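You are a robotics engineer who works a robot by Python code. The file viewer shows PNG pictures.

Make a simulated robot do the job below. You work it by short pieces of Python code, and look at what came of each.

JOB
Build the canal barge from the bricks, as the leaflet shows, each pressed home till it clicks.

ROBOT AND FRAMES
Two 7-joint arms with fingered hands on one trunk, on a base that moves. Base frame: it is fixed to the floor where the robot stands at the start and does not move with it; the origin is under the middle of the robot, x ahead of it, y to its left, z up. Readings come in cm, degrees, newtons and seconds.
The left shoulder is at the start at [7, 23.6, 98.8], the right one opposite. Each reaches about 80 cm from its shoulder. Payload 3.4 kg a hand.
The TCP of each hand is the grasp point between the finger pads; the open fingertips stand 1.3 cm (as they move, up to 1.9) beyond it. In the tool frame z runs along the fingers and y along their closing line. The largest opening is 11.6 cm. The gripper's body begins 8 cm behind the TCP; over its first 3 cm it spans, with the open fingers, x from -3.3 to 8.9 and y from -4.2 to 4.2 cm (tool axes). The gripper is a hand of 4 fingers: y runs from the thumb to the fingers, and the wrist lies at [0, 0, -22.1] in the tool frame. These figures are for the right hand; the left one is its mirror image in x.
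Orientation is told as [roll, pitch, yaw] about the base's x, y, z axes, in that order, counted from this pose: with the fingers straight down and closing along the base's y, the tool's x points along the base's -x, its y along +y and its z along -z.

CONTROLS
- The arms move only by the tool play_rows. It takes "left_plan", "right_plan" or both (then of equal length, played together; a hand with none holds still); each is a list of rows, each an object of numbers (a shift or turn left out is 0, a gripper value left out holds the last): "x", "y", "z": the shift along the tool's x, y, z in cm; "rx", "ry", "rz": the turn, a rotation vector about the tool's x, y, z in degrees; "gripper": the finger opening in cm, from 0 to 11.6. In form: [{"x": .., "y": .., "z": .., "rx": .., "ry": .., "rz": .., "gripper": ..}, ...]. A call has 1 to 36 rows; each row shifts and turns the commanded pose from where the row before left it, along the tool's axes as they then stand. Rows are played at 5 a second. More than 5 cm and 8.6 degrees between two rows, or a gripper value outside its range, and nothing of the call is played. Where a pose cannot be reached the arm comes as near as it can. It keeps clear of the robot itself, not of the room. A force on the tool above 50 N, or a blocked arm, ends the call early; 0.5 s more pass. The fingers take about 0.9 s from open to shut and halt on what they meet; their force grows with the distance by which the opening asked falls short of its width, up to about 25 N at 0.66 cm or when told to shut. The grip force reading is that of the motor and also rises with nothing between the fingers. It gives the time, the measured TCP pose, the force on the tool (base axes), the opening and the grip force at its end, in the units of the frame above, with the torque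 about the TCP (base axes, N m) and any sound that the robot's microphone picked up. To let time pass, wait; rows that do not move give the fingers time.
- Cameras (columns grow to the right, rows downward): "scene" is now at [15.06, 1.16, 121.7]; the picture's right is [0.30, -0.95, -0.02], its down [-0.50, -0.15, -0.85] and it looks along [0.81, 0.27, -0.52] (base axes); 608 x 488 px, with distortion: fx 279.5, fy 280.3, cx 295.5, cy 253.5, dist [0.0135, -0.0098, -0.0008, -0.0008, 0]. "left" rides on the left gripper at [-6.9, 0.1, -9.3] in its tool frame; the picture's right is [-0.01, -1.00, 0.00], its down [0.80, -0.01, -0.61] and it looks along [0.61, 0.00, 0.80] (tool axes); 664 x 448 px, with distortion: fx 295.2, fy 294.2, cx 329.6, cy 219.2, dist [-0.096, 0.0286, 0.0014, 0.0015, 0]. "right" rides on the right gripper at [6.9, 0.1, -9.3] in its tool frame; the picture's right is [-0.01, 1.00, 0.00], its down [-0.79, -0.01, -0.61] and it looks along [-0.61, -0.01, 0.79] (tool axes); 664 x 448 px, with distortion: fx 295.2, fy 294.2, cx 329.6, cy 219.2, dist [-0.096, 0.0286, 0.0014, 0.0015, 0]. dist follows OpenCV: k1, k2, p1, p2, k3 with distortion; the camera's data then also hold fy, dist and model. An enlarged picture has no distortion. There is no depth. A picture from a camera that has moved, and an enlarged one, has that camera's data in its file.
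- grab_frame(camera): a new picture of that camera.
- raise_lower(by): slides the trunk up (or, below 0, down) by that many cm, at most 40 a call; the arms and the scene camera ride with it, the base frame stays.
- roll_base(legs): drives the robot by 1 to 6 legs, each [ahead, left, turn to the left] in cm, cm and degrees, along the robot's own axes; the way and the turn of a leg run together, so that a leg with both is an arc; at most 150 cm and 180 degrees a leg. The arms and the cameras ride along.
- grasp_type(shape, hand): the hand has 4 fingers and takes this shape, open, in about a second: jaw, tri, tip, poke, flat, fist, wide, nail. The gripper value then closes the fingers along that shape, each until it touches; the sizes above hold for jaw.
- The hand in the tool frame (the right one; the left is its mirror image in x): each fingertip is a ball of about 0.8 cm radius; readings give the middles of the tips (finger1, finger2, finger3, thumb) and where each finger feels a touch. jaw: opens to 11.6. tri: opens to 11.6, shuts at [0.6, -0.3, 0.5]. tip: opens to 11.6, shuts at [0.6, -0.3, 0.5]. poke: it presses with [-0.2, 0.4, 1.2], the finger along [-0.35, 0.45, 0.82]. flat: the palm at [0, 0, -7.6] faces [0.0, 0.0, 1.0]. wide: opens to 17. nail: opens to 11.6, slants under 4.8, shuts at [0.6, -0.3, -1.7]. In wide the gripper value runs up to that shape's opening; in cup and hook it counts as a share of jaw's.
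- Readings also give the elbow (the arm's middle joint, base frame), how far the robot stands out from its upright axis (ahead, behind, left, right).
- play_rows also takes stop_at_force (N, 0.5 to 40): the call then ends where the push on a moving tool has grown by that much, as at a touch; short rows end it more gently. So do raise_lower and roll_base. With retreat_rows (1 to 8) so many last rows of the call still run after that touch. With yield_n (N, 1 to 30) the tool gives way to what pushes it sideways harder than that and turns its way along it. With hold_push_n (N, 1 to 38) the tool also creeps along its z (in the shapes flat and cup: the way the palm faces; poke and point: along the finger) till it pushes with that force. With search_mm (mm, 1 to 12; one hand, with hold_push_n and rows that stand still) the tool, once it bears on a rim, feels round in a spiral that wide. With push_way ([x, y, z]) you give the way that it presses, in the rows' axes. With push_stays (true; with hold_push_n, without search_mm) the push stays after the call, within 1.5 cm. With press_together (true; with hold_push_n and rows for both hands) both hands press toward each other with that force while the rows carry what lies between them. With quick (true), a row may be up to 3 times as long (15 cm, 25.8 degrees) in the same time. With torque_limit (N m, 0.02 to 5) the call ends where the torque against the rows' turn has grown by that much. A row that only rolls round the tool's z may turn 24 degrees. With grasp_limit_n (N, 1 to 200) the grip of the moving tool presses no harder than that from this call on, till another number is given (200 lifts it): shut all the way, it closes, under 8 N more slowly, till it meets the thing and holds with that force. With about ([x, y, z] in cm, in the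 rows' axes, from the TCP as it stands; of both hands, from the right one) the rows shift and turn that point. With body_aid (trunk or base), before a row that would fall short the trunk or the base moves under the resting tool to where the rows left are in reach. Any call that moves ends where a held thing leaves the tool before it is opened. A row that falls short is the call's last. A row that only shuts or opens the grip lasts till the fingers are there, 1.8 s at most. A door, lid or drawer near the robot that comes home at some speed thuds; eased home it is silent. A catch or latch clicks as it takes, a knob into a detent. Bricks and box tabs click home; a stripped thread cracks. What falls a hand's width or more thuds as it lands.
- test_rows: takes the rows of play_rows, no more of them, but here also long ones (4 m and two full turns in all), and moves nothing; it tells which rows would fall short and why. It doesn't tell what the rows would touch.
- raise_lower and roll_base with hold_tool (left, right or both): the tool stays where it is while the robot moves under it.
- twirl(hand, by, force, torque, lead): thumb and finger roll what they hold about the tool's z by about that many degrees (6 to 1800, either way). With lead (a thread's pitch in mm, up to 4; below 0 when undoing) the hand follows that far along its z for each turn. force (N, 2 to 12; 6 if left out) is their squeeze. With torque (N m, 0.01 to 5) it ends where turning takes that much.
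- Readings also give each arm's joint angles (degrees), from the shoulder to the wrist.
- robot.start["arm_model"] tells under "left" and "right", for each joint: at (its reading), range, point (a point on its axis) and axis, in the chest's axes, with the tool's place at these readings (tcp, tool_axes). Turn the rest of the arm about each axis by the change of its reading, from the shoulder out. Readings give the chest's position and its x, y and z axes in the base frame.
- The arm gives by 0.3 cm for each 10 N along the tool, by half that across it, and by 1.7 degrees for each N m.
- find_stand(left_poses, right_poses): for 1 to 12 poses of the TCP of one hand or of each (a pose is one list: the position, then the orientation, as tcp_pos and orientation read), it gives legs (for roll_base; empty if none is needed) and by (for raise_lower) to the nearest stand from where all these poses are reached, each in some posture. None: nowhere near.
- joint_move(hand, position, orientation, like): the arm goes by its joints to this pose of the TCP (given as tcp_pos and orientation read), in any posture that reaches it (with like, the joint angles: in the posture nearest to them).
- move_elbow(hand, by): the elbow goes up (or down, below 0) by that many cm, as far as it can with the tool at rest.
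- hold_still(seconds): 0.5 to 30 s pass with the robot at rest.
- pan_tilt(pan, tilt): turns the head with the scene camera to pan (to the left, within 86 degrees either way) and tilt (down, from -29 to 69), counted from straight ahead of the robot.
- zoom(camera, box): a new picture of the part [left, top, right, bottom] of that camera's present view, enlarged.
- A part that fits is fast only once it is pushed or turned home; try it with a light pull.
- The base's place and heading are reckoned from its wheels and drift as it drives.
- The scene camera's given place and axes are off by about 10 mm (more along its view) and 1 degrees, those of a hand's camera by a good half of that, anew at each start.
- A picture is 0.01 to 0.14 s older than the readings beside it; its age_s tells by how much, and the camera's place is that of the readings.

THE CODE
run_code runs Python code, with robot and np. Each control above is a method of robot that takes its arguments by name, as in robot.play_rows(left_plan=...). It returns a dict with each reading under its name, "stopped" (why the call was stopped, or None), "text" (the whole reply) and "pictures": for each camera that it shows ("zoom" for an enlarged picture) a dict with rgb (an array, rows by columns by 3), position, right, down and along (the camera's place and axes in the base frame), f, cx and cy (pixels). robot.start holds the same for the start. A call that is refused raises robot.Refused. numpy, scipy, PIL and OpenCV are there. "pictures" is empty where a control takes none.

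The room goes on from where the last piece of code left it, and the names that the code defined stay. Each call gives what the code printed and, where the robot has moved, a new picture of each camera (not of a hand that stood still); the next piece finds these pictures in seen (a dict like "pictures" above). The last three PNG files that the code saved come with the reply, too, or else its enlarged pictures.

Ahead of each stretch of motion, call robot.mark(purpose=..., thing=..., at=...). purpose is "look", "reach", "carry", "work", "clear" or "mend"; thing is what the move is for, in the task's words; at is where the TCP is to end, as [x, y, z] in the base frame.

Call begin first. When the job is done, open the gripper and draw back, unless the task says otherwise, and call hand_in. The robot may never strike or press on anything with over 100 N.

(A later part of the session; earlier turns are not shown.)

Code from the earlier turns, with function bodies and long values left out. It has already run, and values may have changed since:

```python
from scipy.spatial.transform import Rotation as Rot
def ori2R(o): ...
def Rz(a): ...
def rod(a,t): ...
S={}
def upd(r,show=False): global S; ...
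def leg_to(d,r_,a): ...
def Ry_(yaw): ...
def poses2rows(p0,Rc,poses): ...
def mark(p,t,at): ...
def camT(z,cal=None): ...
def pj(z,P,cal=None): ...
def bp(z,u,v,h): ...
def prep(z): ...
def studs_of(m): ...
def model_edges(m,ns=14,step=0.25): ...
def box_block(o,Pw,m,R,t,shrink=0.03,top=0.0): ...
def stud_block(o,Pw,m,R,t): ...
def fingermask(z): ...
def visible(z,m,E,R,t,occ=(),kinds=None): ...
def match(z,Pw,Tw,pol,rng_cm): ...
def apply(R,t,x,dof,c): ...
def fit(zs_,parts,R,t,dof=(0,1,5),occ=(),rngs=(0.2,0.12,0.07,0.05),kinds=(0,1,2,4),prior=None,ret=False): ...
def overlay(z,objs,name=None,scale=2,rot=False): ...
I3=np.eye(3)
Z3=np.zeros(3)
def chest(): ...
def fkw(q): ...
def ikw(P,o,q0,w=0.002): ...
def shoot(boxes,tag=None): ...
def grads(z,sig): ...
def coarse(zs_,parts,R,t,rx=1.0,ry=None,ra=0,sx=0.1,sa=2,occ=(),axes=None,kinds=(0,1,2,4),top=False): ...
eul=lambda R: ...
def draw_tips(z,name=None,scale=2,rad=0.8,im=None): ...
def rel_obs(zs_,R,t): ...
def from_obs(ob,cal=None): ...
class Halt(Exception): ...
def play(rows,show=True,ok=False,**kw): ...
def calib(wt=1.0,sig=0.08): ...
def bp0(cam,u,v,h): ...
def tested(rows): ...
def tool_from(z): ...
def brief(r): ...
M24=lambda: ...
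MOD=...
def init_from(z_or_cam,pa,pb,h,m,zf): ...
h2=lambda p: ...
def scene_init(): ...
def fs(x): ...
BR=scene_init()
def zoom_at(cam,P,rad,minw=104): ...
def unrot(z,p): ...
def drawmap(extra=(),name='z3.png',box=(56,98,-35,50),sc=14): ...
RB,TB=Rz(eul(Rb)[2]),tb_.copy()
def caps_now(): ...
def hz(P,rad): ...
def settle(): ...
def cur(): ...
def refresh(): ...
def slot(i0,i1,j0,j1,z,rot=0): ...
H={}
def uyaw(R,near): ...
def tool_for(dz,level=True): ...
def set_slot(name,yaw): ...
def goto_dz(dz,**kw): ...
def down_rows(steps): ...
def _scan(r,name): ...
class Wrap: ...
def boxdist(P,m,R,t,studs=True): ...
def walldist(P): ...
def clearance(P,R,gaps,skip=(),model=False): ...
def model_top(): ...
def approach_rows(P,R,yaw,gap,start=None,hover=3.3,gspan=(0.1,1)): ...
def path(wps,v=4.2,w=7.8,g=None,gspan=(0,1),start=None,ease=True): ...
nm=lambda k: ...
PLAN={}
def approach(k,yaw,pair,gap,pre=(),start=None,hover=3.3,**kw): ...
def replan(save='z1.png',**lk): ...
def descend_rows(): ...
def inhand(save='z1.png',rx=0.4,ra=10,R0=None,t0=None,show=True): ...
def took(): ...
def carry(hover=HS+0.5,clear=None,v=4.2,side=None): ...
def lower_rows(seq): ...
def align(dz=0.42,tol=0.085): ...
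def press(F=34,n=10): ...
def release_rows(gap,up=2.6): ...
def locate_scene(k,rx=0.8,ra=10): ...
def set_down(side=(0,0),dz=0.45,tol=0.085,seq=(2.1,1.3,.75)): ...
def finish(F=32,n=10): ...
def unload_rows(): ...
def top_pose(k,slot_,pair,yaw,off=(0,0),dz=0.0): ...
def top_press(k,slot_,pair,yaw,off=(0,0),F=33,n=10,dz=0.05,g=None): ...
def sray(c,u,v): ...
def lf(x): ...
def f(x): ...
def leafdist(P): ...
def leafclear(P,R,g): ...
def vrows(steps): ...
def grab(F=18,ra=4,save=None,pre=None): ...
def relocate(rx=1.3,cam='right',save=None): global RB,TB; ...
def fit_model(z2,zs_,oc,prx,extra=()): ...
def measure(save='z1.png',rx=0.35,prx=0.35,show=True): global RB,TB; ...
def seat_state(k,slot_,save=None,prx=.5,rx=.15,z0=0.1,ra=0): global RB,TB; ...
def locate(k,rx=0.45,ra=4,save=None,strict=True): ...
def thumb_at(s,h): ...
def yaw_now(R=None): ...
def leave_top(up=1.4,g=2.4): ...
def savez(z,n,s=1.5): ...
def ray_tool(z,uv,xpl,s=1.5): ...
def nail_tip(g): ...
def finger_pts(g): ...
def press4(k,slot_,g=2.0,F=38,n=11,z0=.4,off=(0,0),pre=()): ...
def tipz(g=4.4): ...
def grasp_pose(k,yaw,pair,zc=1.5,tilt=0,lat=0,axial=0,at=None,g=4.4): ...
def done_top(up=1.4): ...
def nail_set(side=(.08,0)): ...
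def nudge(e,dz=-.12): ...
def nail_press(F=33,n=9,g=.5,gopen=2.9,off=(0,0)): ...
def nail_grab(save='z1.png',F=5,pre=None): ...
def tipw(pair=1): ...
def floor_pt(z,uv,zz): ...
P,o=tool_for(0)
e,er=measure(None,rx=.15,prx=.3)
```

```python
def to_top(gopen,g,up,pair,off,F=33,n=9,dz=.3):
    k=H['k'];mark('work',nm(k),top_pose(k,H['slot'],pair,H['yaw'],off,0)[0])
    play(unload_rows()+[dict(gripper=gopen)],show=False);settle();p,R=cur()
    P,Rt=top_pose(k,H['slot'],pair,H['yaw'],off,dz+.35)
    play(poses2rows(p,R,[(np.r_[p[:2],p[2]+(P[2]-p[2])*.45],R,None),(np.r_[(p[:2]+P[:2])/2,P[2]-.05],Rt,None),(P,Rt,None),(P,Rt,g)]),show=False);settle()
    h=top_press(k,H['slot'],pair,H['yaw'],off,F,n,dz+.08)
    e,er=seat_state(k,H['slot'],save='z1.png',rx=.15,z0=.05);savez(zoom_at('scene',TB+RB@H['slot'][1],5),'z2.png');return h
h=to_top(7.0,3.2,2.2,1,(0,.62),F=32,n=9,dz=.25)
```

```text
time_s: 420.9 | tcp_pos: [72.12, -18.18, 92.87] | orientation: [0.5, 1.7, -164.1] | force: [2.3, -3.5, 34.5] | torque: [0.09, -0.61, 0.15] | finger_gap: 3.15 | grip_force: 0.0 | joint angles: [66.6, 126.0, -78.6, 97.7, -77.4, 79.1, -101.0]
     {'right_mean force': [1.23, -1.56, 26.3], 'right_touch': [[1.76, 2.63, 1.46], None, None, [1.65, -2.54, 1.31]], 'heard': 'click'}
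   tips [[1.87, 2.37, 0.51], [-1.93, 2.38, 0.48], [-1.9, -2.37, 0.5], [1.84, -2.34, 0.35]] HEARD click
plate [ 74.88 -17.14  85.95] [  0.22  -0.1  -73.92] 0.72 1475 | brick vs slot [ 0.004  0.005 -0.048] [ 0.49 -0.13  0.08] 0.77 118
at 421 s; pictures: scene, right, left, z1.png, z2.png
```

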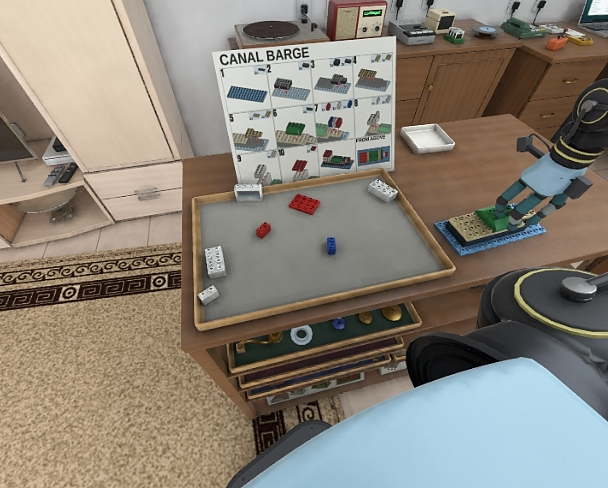

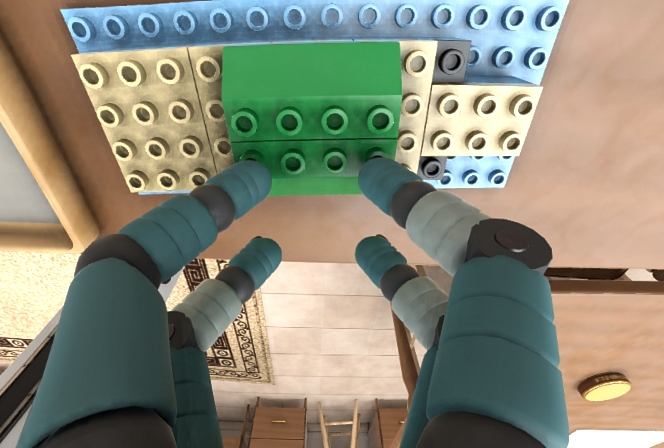

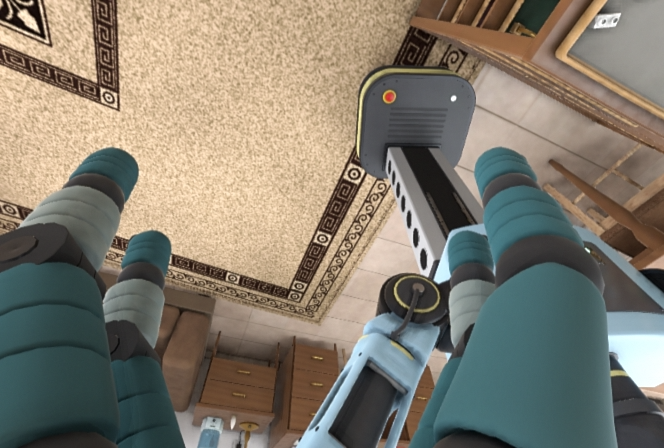

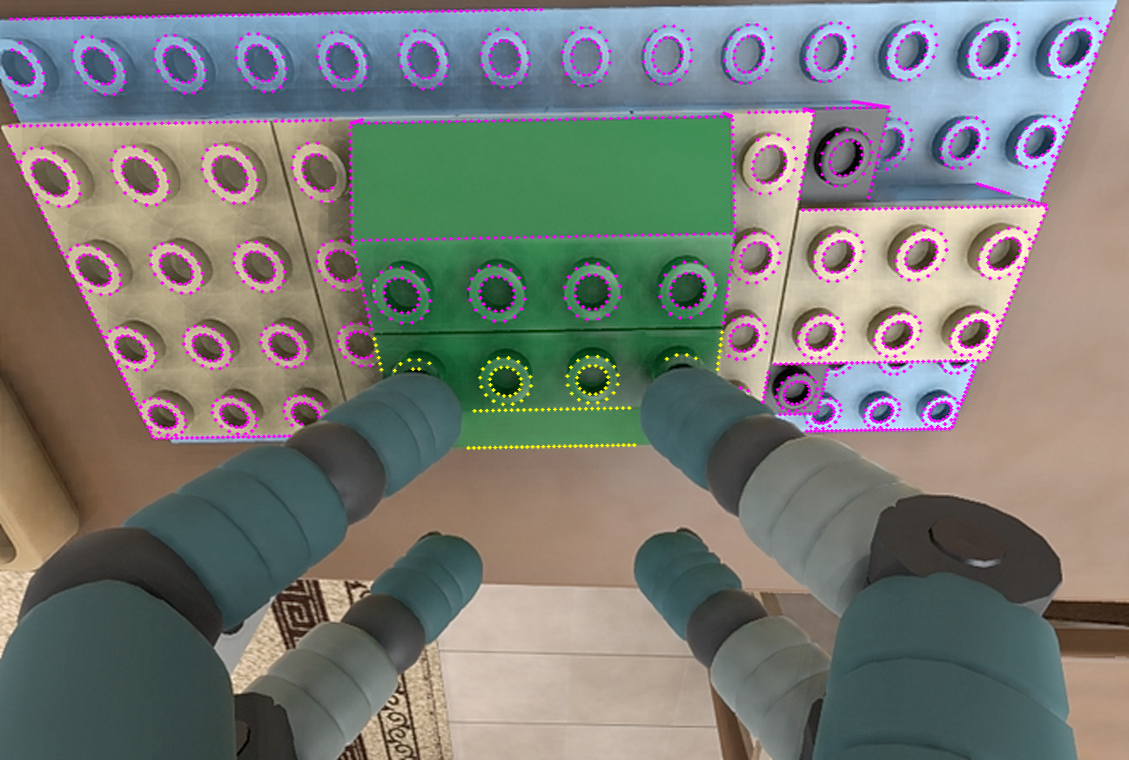

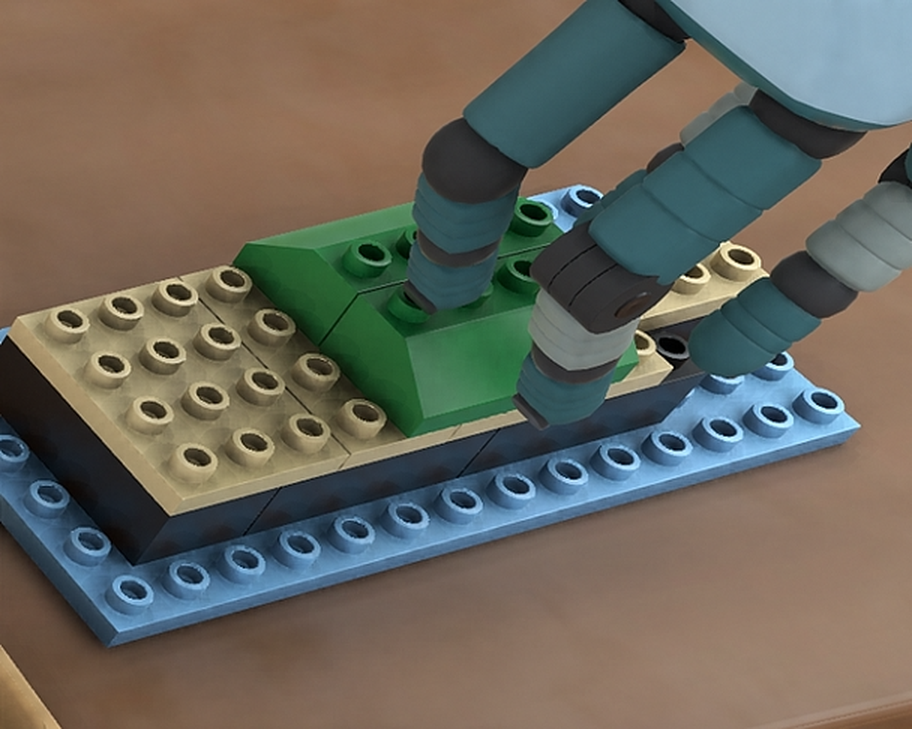

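```python
for pr,lat in((-1,0),(-1,.25)):
    P,R=grasp_pose('w12',129,pr,zc=1.5,lat=lat);print(pr,P,clearance(P,R,[2.4,1.6,0],skip=('w12',)))
done_top(1.5)
approach('w12',129,-1,2.4,zc=1.5);replan(strict=False)
```

```text
-1 [59.655 41.757 88.581] {'w1': -0.23, 'wall': 0.25, 'w12': 0.43}
-1 [59.813 41.563 88.581] {'w1': -0.36, 'w12': 0.43, 'wall': 0.47}
built G1 13
time_s: 422.3 | tcp_pos: [72.19, -18.1, 94.47] | orientation: [-0.2, -0.2, -164.1] | force: [0.2, 0.0, -0.4] | torque: [0.01, 0.0, 0.01] | finger_gap: 3.14 | grip_force: 0.0 | joint angles: [65.3, 125.7, -74.5, 96.8, -76.4, 83.8, -100.8]
time_s: 427.0 | tcp_pos: [59.59, 41.73, 91.77] | orientation: [-0.1, -0.1, 129.0] | force: [-0.1, -0.8, 0.2] | torque: [0.0, 0.01, 0.02] | finger_gap: 2.35 | grip_force: 0.0 | joint angles: [76.2, 30.3, -73.4, 107.8, -98.8, 102.4, 68.8]
located w12 [58.593 43.014 86.671] -51.03 moved [ 0.13 -0.22  0.07] 0.88 94
clearance {'w1': -0.29, 'w12': 0.43, 'wall': 0.5}
at 427 s; pictures: scene, right, left, z1.png
```

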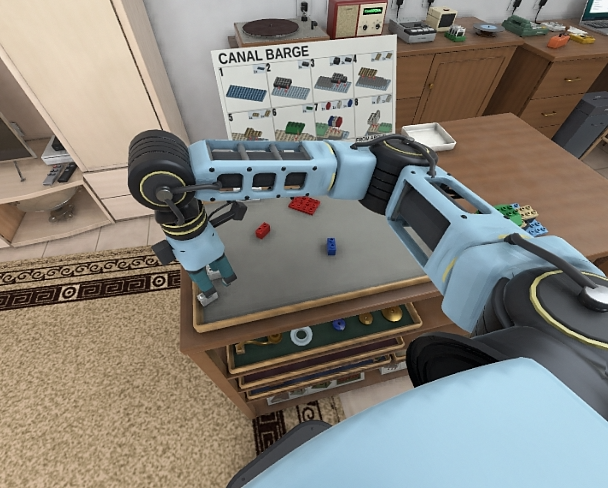

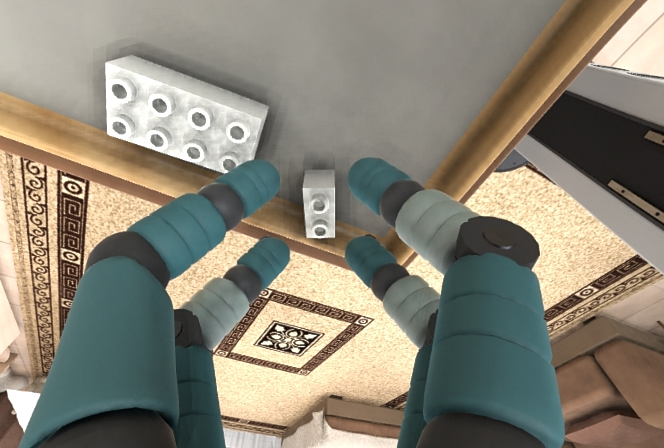

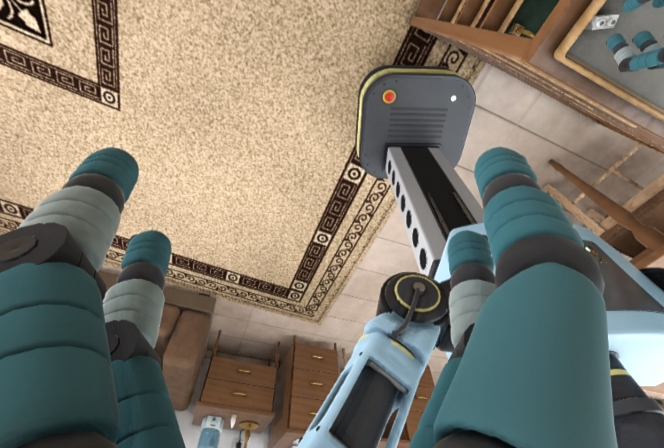

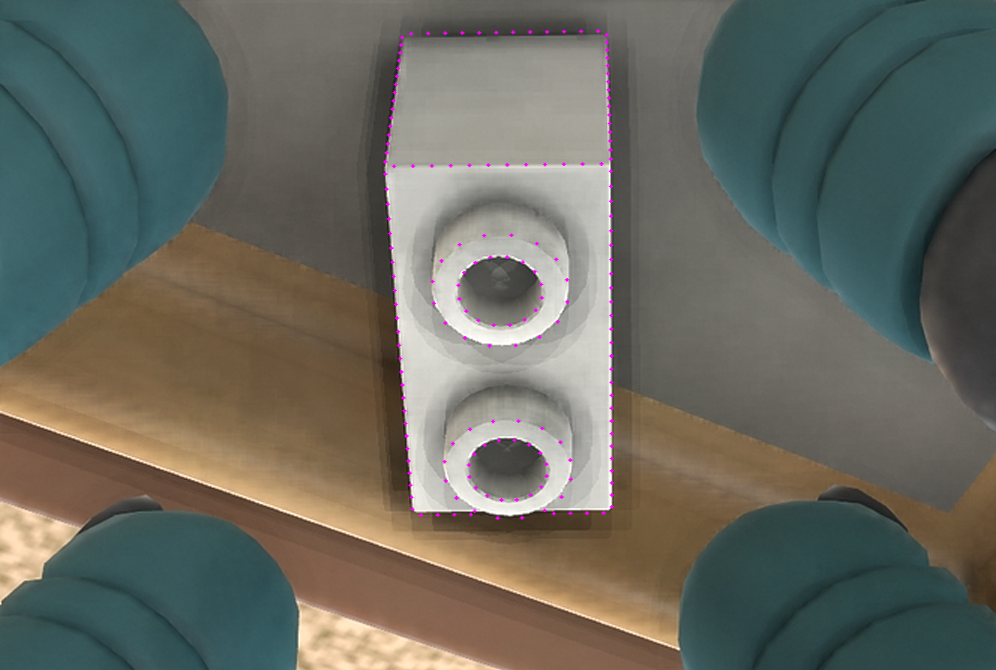

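```python
locate('w1',save='z1.png',strict=False)
y0=eul(BR['w12'][0])[2]+180
for tl_ in(0,8,14,20):
  for g,ax in((2.4,0),(2.1,0),(2.1,.1)):
    for dy in(0,-5):
      P,R=grasp_pose('w12',y0+dy,-1,zc=1.5,tilt=tl_,axial=ax);print(tl_,g,ax,dy,round((P+R@[1.9,0,.48])[2],1),clearance(P,R,[g,1.6,0],skip=('w12',)))
```

```text
located w1 [66.058 43.031 86.523] -164.41 moved [ 0.2  -0.05  0.12] 0.81 243
0 2.4 0 0 88.2 {'w1': -0.23, 'w12': 0.43, 'wall': 0.5}
0 2.4 0 -5 88.2 {'w1': -0.07, 'w12': 0.42, 'wall': 0.66}
0 2.1 0 0 88.2 {'w1': -0.14, 'w12': 0.28, 'wall': 0.56}
0 2.1 0 -5 88.2 {'w1': 0.05, 'w12': 0.27, 'wall': 0.71}
0 2.1 0.1 0 88.2 {'w1': -0.06, 'w12': 0.18, 'wall': 0.61}
0 2.1 0.1 -5 88.2 {'w1': 0.12, 'w12': 0.17, 'wall': 0.75}
8 2.4 0 0 88.7 {'w1': -0.06, 'w12': 0.43, 'wall': 0.5}
8 2.4 0 -5 88.7 {'w1': 0.17, 'w12': 0.42, 'wall': 0.66}
8 2.1 0 0 88.7 {'w1': 0.07, 'w12': 0.28, 'wall': 0.56}
8 2.1 0 -5 88.7 {'w12': 0.27, 'w1': 0.31, 'wall': 0.71}
8 2.1 0.1 0 88.7 {'w1': 0.16, 'w12': 0.18, 'wall': 0.61}
8 2.1 0.1 -5 88.7 {'w12': 0.17, 'w1': 0.4, 'wall': 0.75}
14 2.4 0 0 89.1 {'w1': 0.17, 'w12': 0.43, 'wall': 0.5}
14 2.4 0 -5 89.1 {'w1': 0.36, 'w12': 0.42, 'wall': 0.64}
14 2.1 0 0 89.1 {'w1': 0.28, 'w12': 0.28, 'wall': 0.55}
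14 2.1 0 -5 89.1 {'w12': 0.27, 'w1': 0.48, 'wall': 0.68}
14 2.1 0.1 0 89.1 {'w12': 0.18, 'w1': 0.35, 'wall': 0.58}
14 2.1 0.1 -5 89.1 {'w12': 0.17, 'w1': 0.56, 'wall': 0.7}
20 2.4 0 0 89.5 {'w12': 0.43, 'wall': 0.44, 'w1': 0.47}
20 2.4 0 -5 89.5 {'w12': 0.42, 'wall': 0.56, 'w1': 0.63}
20 2.1 0 0 89.5 {'w12': 0.28, 'wall': 0.47, 'w1': 0.57}
20 2.1 0 -5 89.5 {'w12': 0.27, 'wall': 0.59, 'w1': 0.74}
20 2.1 0.1 0 89.5 {'w12': 0.18, 'wall': 0.5, 'w1': 0.63}
20 2.1 0.1 -5 89.5 {'w12': 0.17, 'wall': 0.61, 'w1': 0.81}
at 427 s; pictures: z1.png
```

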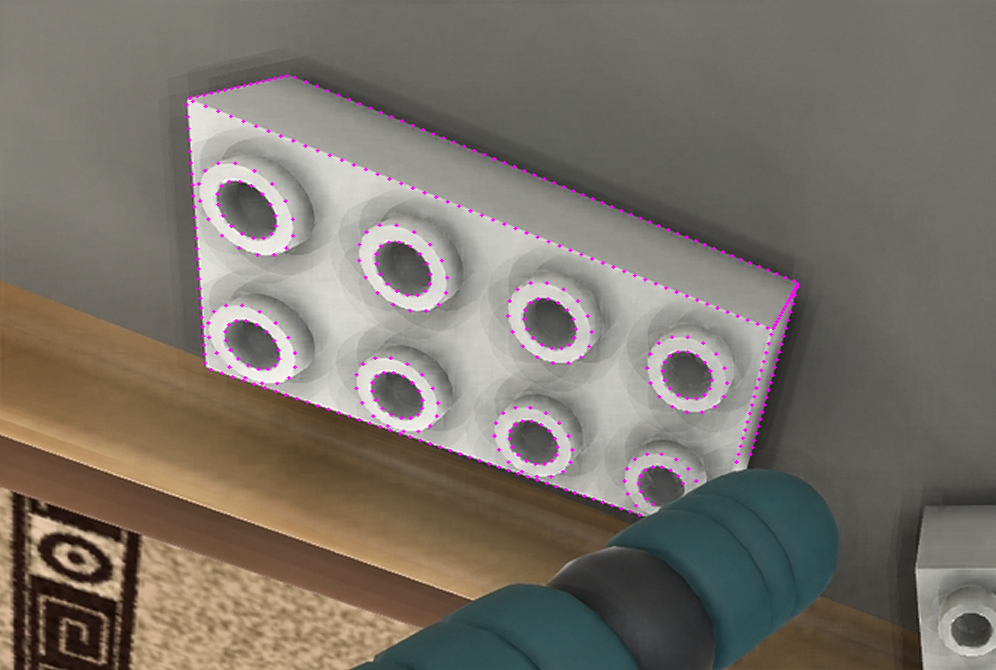

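```python
P,R=grasp_pose('w12',y0-5,-1,zc=1.5,tilt=10);PLAN.update(P=P,o=uyaw(R,y0-5),gap=2.1);print(clearance(P,R,[2.1,1.6,0],skip=('w12',)))
p,Rc=cur();mark('reach',nm('w12'),P)
play(path([(P+[0,0,2.3],PLAN['o'])],g=2.1),show=False);settle()
c0=BR['w12'][1].copy();locate('w12',rx=.3);PLAN['P']=PLAN['P']+(BR['w12'][1]-c0)*[1,1,.5]
grab(ra=8,save='z1.png')
```

```text
{'w12': 0.27, 'w1': 0.36, 'wall': 0.71}
located w12 [58.449 43.006 86.629] -51.26 moved [-0.14 -0.01 -0.04] 0.8 90
time_s: 431.7 | tcp_pos: [59.46, 41.58, 89.31] | orientation: [0.1, 9.9, 124.3] | force: [0.5, -0.3, -0.1] | torque: [0.02, 0.0, 0.0] | finger_gap: 0.36 | grip_force: 18.0 | joint angles: [86.9, 24.9, -89.9, 103.6, -95.2, 99.1, 77.2]
     {'right_touch': [None, [-1.95, 0.82, 0.45], [-1.77, -0.78, 0.39], None]}
in hand [-1.99  0.08  1.93] world [58.46 42.78 86.95] [ -1.11  -1.99 -53.76] fit 0.9 72 tips [[1.78, 0.65, 0.45], [-1.88, 1.25, 0.41], [-1.88, -1.35, 0.44], [1.91, -0.41, 0.34]]
at 432 s; pictures: scene, right, z1.png
```

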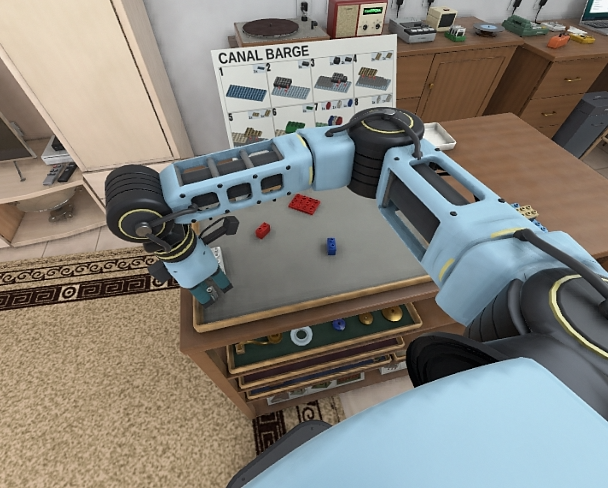

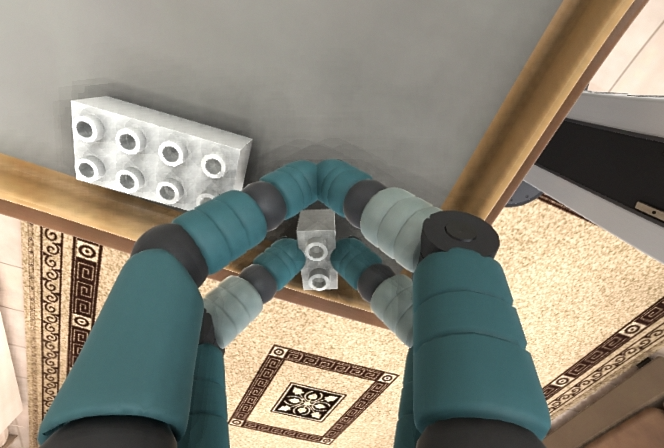

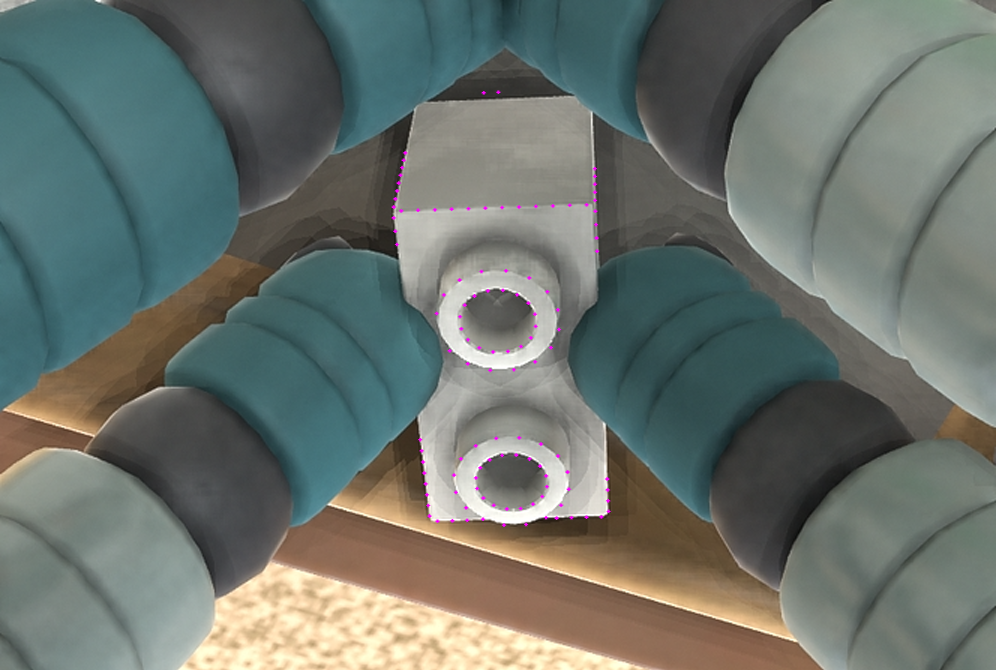

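```python
# keep the level attitude that it had on the tray floor
p,R=cur();Rh=R@H['R'];z=hz(p+R@H['t']+[0,0,1.3],2.8)
Rh,th,i1=fit([z],[(MOD['w12'],I3,Z3)],Rz(eul(Rh)[2]),p+R@H['t'],dof=(0,1,2,5),rngs=(.15,.1,.07,.05));print(i1,th);overlay(z,[(MOD['w12'],Rh,th)],'z2.png',scale=1.5)
if i1['inl']>.8: H['R'],H['t']=R.T@Rh,R.T@(th-p)
set_slot('WH',196);P,o=tool_for(0);print(P,o,clearance(P,ori2R(o),[1.0,2.4],model=True))
carry(hover=1.5)
inhand(save=None,ra=2);relocate(.9);measure()
```

```text
{'n': 65, 'N': 79, 'rms': 0.0076, 'inl': 0.77, 'bias': {0: -0.001, 1: 0.007}} [58.393 42.979 86.767]
[ 78.497 -23.587  91.354] [ -0.737   8.079 194.   ] {'built11': 0.25, 'built10': 0.6, 'built13': 0.69, 'built12': 0.7}
time_s: 437.3 | tcp_pos: [78.4, -23.68, 92.8] | orientation: [-1.0, 8.4, -165.8] | force: [0.3, 0.2, -0.3] | torque: [-0.02, 0.0, -0.01] | finger_gap: 0.36 | grip_force: 17.9 | joint angles: [92.0, 115.2, -87.1, 75.1, -88.0, 86.8, -111.4]
     {'right_touch': [None, [-1.87, 0.77, 0.38], [-1.76, -0.8, 0.35], None]}
in hand [-2.06  0.05  2.01] world [ 76.78 -24.15  90.51] [ 0.4  -0.02 16.02] fit 0.86 68 tips [[1.78, 0.65, 0.45], [-1.88, 1.25, 0.41], [-1.88, -1.35, 0.44], [1.91, -0.41, 0.34]]
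plate by right [ 74.88 -17.26  85.96] [  0.09  -0.1  -73.91] moved [ 0.   -0.12  0.01] 0.72 0.8 384
in hand [-2.04  0.06  1.99] fit 0.91 73 | plate [ 74.88 -17.26  85.96] [  0.05  -0.08 -73.92] fit 0.82 390
  brick vs slot: shift [-0.046 -0.067  1.36 ] turn [ 0.02  0.4  -0.08]
at 437 s; pictures: scene, right, z2.png, z1.png
```

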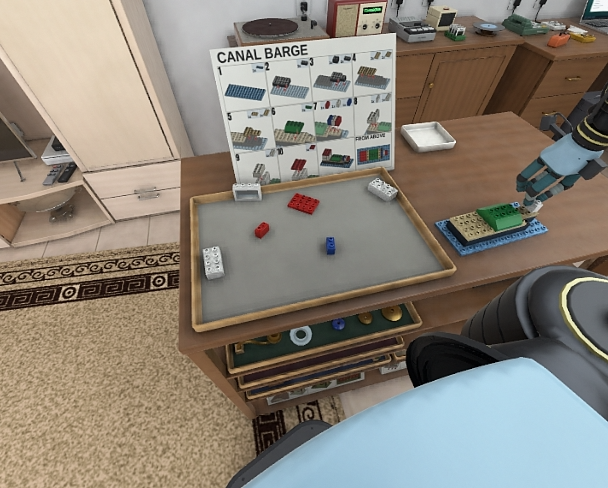

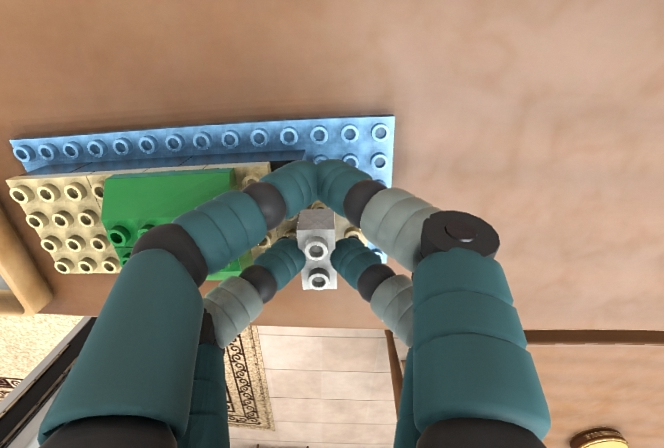

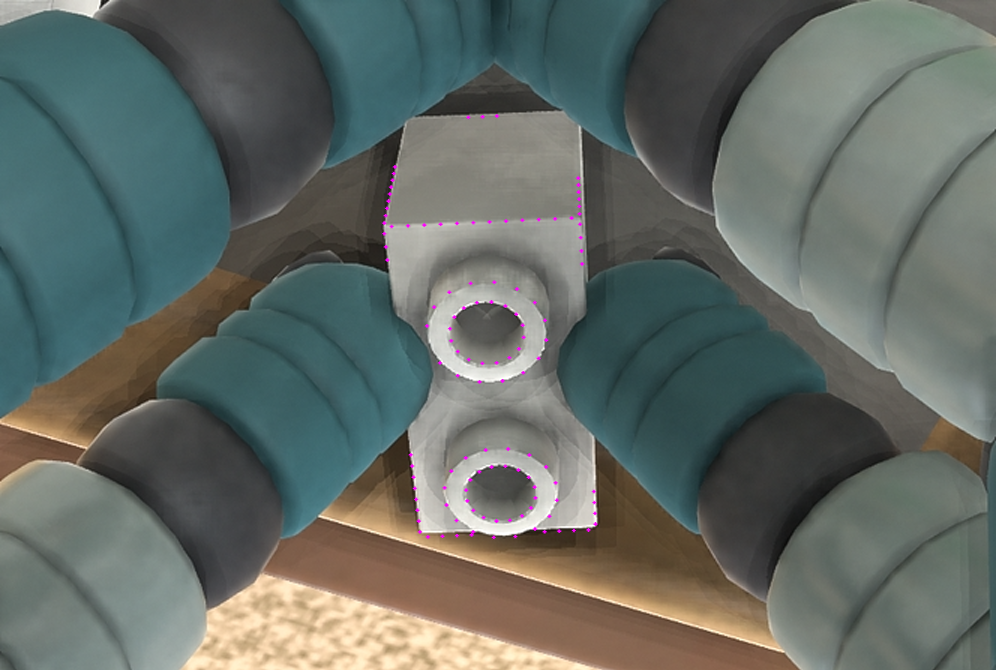

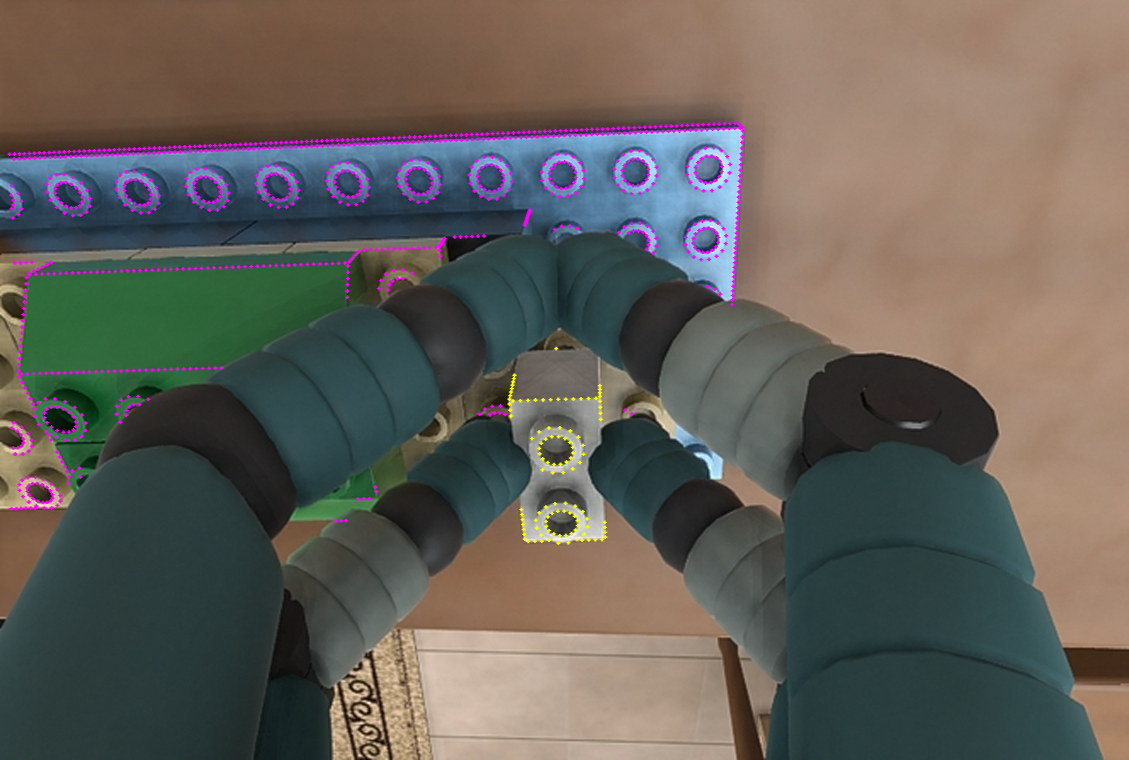

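```python
set_down((0,0),seq=(.9,));h=finish(F=14,n=8)
savez(zoom_at('scene',TB+RB@H['slot'][1],5),'z2.png')
```

```text
in hand [-1.92  0.1   1.92] fit 0.87 68 | plate [ 74.96 -17.26  86.01] [  0.19  -0.04 -74.12] fit 0.75 355
  brick vs slot: shift [0.041 0.168 0.189] turn [ 0.99 -0.8  -0.2 ]
in hand [-1.95  0.11  1.97] fit 0.92 75 | plate [ 74.83 -17.41  86.33] [  0.11  -1.72 -74.58] fit 0.77 373
  brick vs slot: shift [0.036 0.132 0.171] turn [ 0.72  0.93 -0.08]
in hand [-1.84  0.12  1.91] fit 0.91 72 | plate [ 74.74 -17.14  86.55] [  0.16  -2.84 -74.54] fit 0.77 355
  brick vs slot: shift [0.054 0.204 0.234] turn [ 1.2   1.1  -0.31]
in hand [-1.92  0.08  2.  ] fit 0.86 66 | plate [ 74.7  -17.21  86.76] [  0.22  -3.39 -74.97] fit 0.76 373
  brick vs slot: shift [0.025 0.11  0.149] turn [0.54 1.45 0.17]
Traceback (most recent call last):
  File "code165", line 1, in <module>
    set_down((0,0),seq=(.9,));h=finish(F=14,n=8)
    ~~~~~~~~^^^^^^^^^^^^^^^^^
  File "code69", line 7, in set_down
    if np.abs(e[:2]).max()>tol or abs(er[2])>1.0: align(dz,tol)
                                                  ~~~~~^^^^^^^^
  File "code60", line 6, in align
    raise Halt('not aligned')
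Halt: not aligned
at 442 s; pictures: scene, right, 1316_zoom.png, 1321_zoom.png, 1322_zoom.png
```

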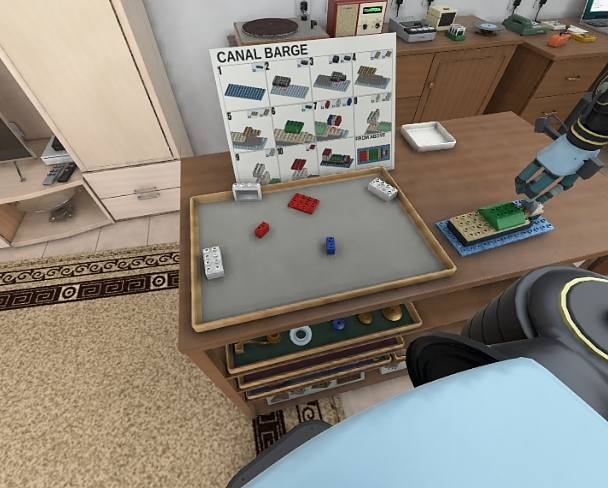

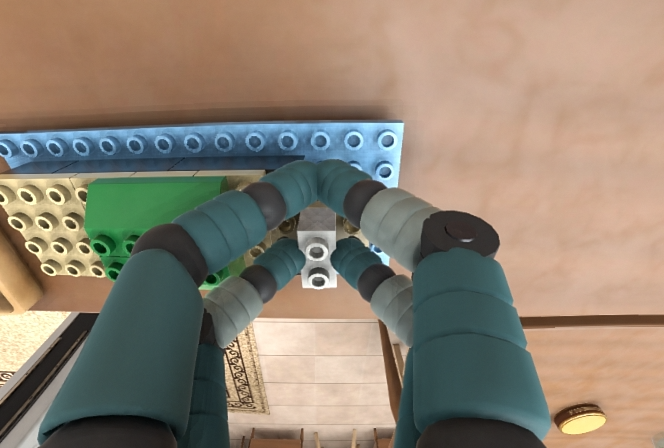

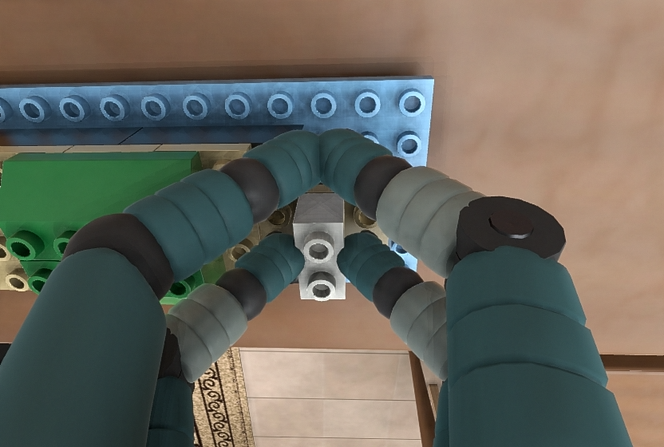

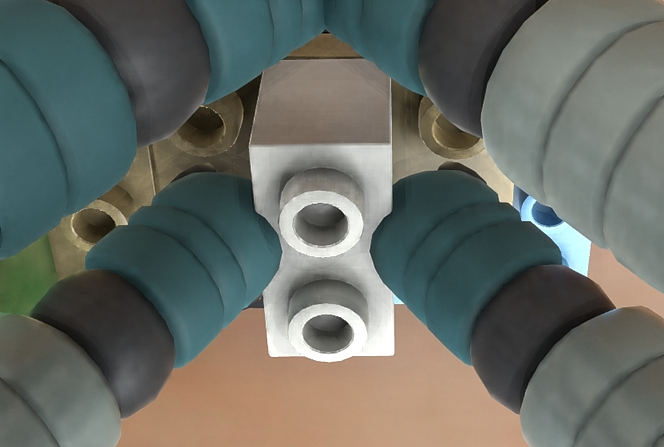

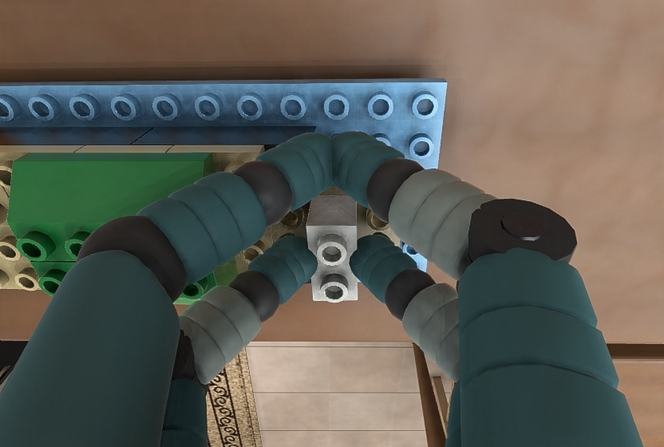

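```python
print(S.get('heard'),S['right_contact_force']);settle();p,R=cur()
R1=Rz(eul(RB)[2]);st=TB+RB@[-11.2,0,0];T1=st-R1@[-11.2,0,0];print(st,T1)
T1[2]=85.99;dR=R1@RB.T;P=T1+dR@(p-TB);Rn=dR@R;print(P-p)
mark('mend','barge',P)
sl=lambda s:Rot.from_rotvec(Rot.from_matrix(dR).as_rotvec()*s).as_matrix()@R
r=play(poses2rows(p,R,[(p+(P-p)*s_,sl(s_),None) for s_ in(.3,.6,.85,1.)]));RB,TB=R1,T1
h=press(14,8);print('HEARD',h)
e,er=measure(rx=.2,prx=.5);savez(zoom_at('scene',TB+RB@H['slot'][1],5),'z2.png')
```

```text
None [0.1, -0.4, -1.0]
[71.801 -6.412 86.103] [ 74.705 -17.229  86.103]
[ 0.115 -0.341 -1.2  ]
time_s: 443.4 | tcp_pos: [78.03, -23.84, 91.4] | orientation: [-2.3, 5.3, -165.7] | force: [0.8, 0.2, 1.0] | torque: [0.01, -0.01, -0.03] | finger_gap: 0.36 | grip_force: 18.3 | joint angles: [91.9, 112.9, -89.2, 71.7, -87.4, 88.1, -112.8]
     {'right_touch': [None, [-1.85, 0.84, 0.4], [-1.79, -0.79, 0.35], None]}
time_s: 445.2 | tcp_pos: [78.09, -23.75, 91.33] | orientation: [-2.3, 5.0, -165.6] | force: [1.2, 0.5, 13.6] | torque: [-0.08, 0.22, 0.01] | finger_gap: 0.41 | grip_force: 17.3 | joint angles: [91.4, 112.4, -89.6, 70.7, -86.8, 87.9, -113.2]
     {'right_mean force': [0.45, -0.58, 7.88], 'right_touch': [None, [-1.91, 0.79, 0.48], [-1.76, -0.88, 0.47], None], 'heard': 'click'}
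   tips [[1.78, 0.65, 0.45], [-1.91, 1.27, 0.32], [-1.91, -1.25, 0.42], [1.91, -0.41, 0.34]]
HEARD click
in hand [-1.89  0.1   1.86] fit 0.89 75 | plate [ 74.4  -17.23  85.99] [  0.19  -0.06 -74.66] fit 0.74 382
  brick vs slot: shift [0.025 0.112 0.118] turn [ 0.44 -0.09  0.27]
at 445 s; pictures: scene, right, z1.png, z2.png
```

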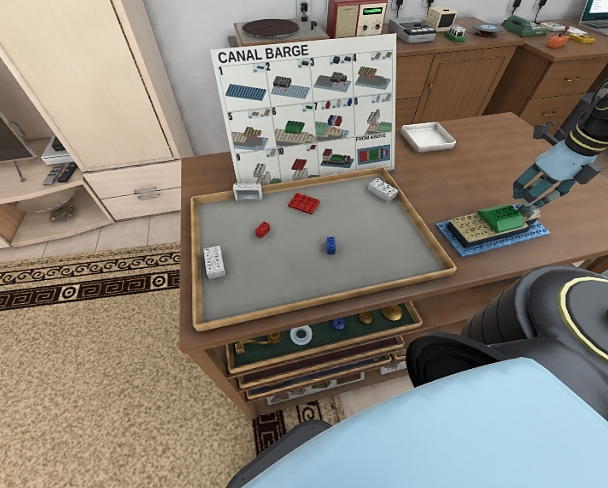

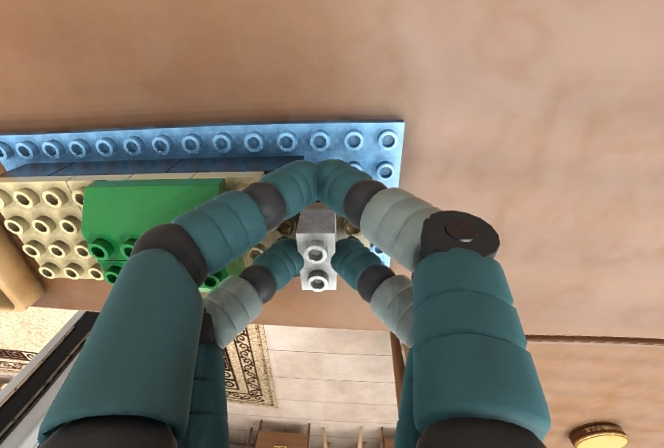

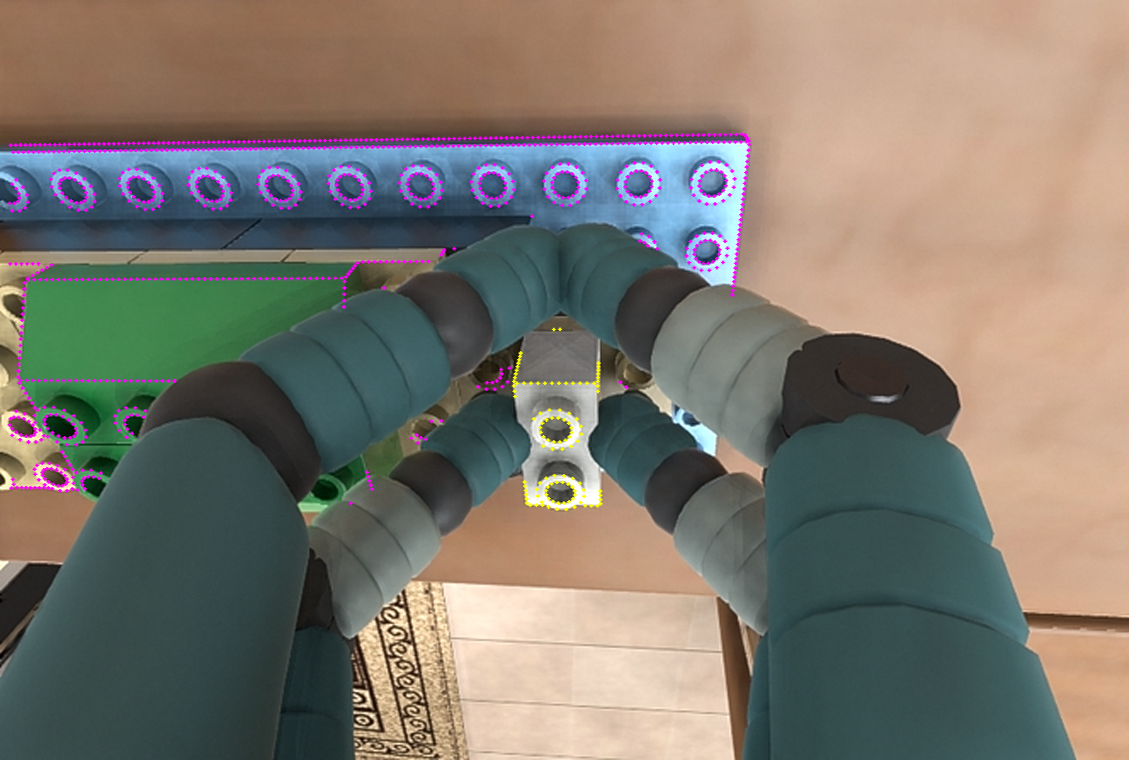

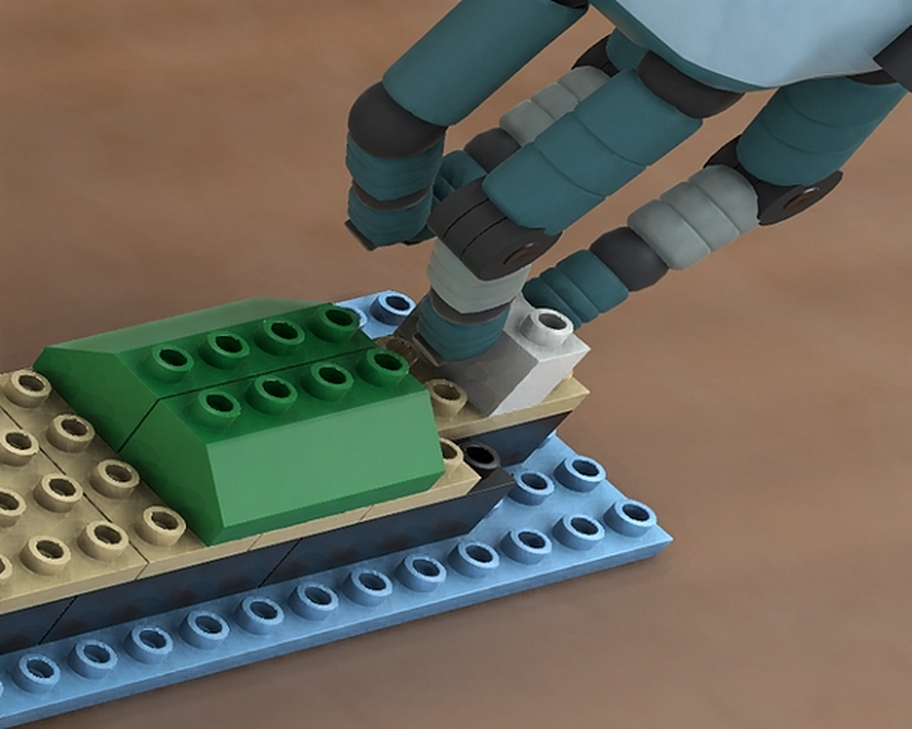

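```python
release_rows(2.4,up=2.6)
P,R=grasp_pose('b12',89.4,-1,zc=1.5);print(P,clearance(P,R,[4.0,2,0],skip=('b12',)))
approach('b12',89.4,-1,4.0,zc=1.5);replan(strict=False)
grab(pre=2.4,save='z2.png')
```

```text
built WH 14
time_s: 447.4 | tcp_pos: [78.19, -23.96, 93.82] | orientation: [-2.7, 5.2, -165.7] | force: [1.3, 0.1, 1.3] | torque: [0.0, 0.11, 0.02] | finger_gap: 2.26 | grip_force: 0.1 | joint angles: [90.2, 112.2, -84.1, 70.5, -87.7, 91.9, -113.0]
[69.331 17.315 88.527] {'b12': 0.43, 'wall': 5.94}
time_s: 451.0 | tcp_pos: [68.94, 17.32, 91.69] | orientation: [0.0, -0.2, 89.6] | force: [-0.9, -0.2, 0.6] | torque: [-0.02, -0.01, 0.02] | finger_gap: 3.93 | grip_force: 0.2 | joint angles: [82.2, 84.9, -79.9, 126.8, -89.2, 92.1, 75.2]
located b12 [69.533 19.137 86.455] 179.44 moved [ 0.18 -0.08 -0.09] 0.97 99
clearance {'b12': 0.43, 'wall': 6.05}
time_s: 459.4 | tcp_pos: [69.52, 17.15, 88.55] | orientation: [0.1, 0.0, 89.6] | force: [-0.2, -0.5, -0.1] | torque: [0.01, 0.01, 0.0] | finger_gap: 2.17 | grip_force: 17.7 | joint angles: [78.3, 85.0, -82.2, 125.7, -93.1, 87.4, 74.1]
     {'right_touch': [None, [-1.88, 1.5, 0.4], [-1.95, -1.69, 0.38], None]}
in hand [-1.81 -0.03  1.78] world [69.47 19.   86.83] [  1.09  -1.15 179.5 ] fit 0.84 65 tips [[1.88, 0.32, -0.2], [-1.88, 2.07, 0.4], [-1.91, -2.19, 0.35], [1.77, -0.83, 0.07]]
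at 461 s; pictures: scene, right, z1.png, z2.png
```

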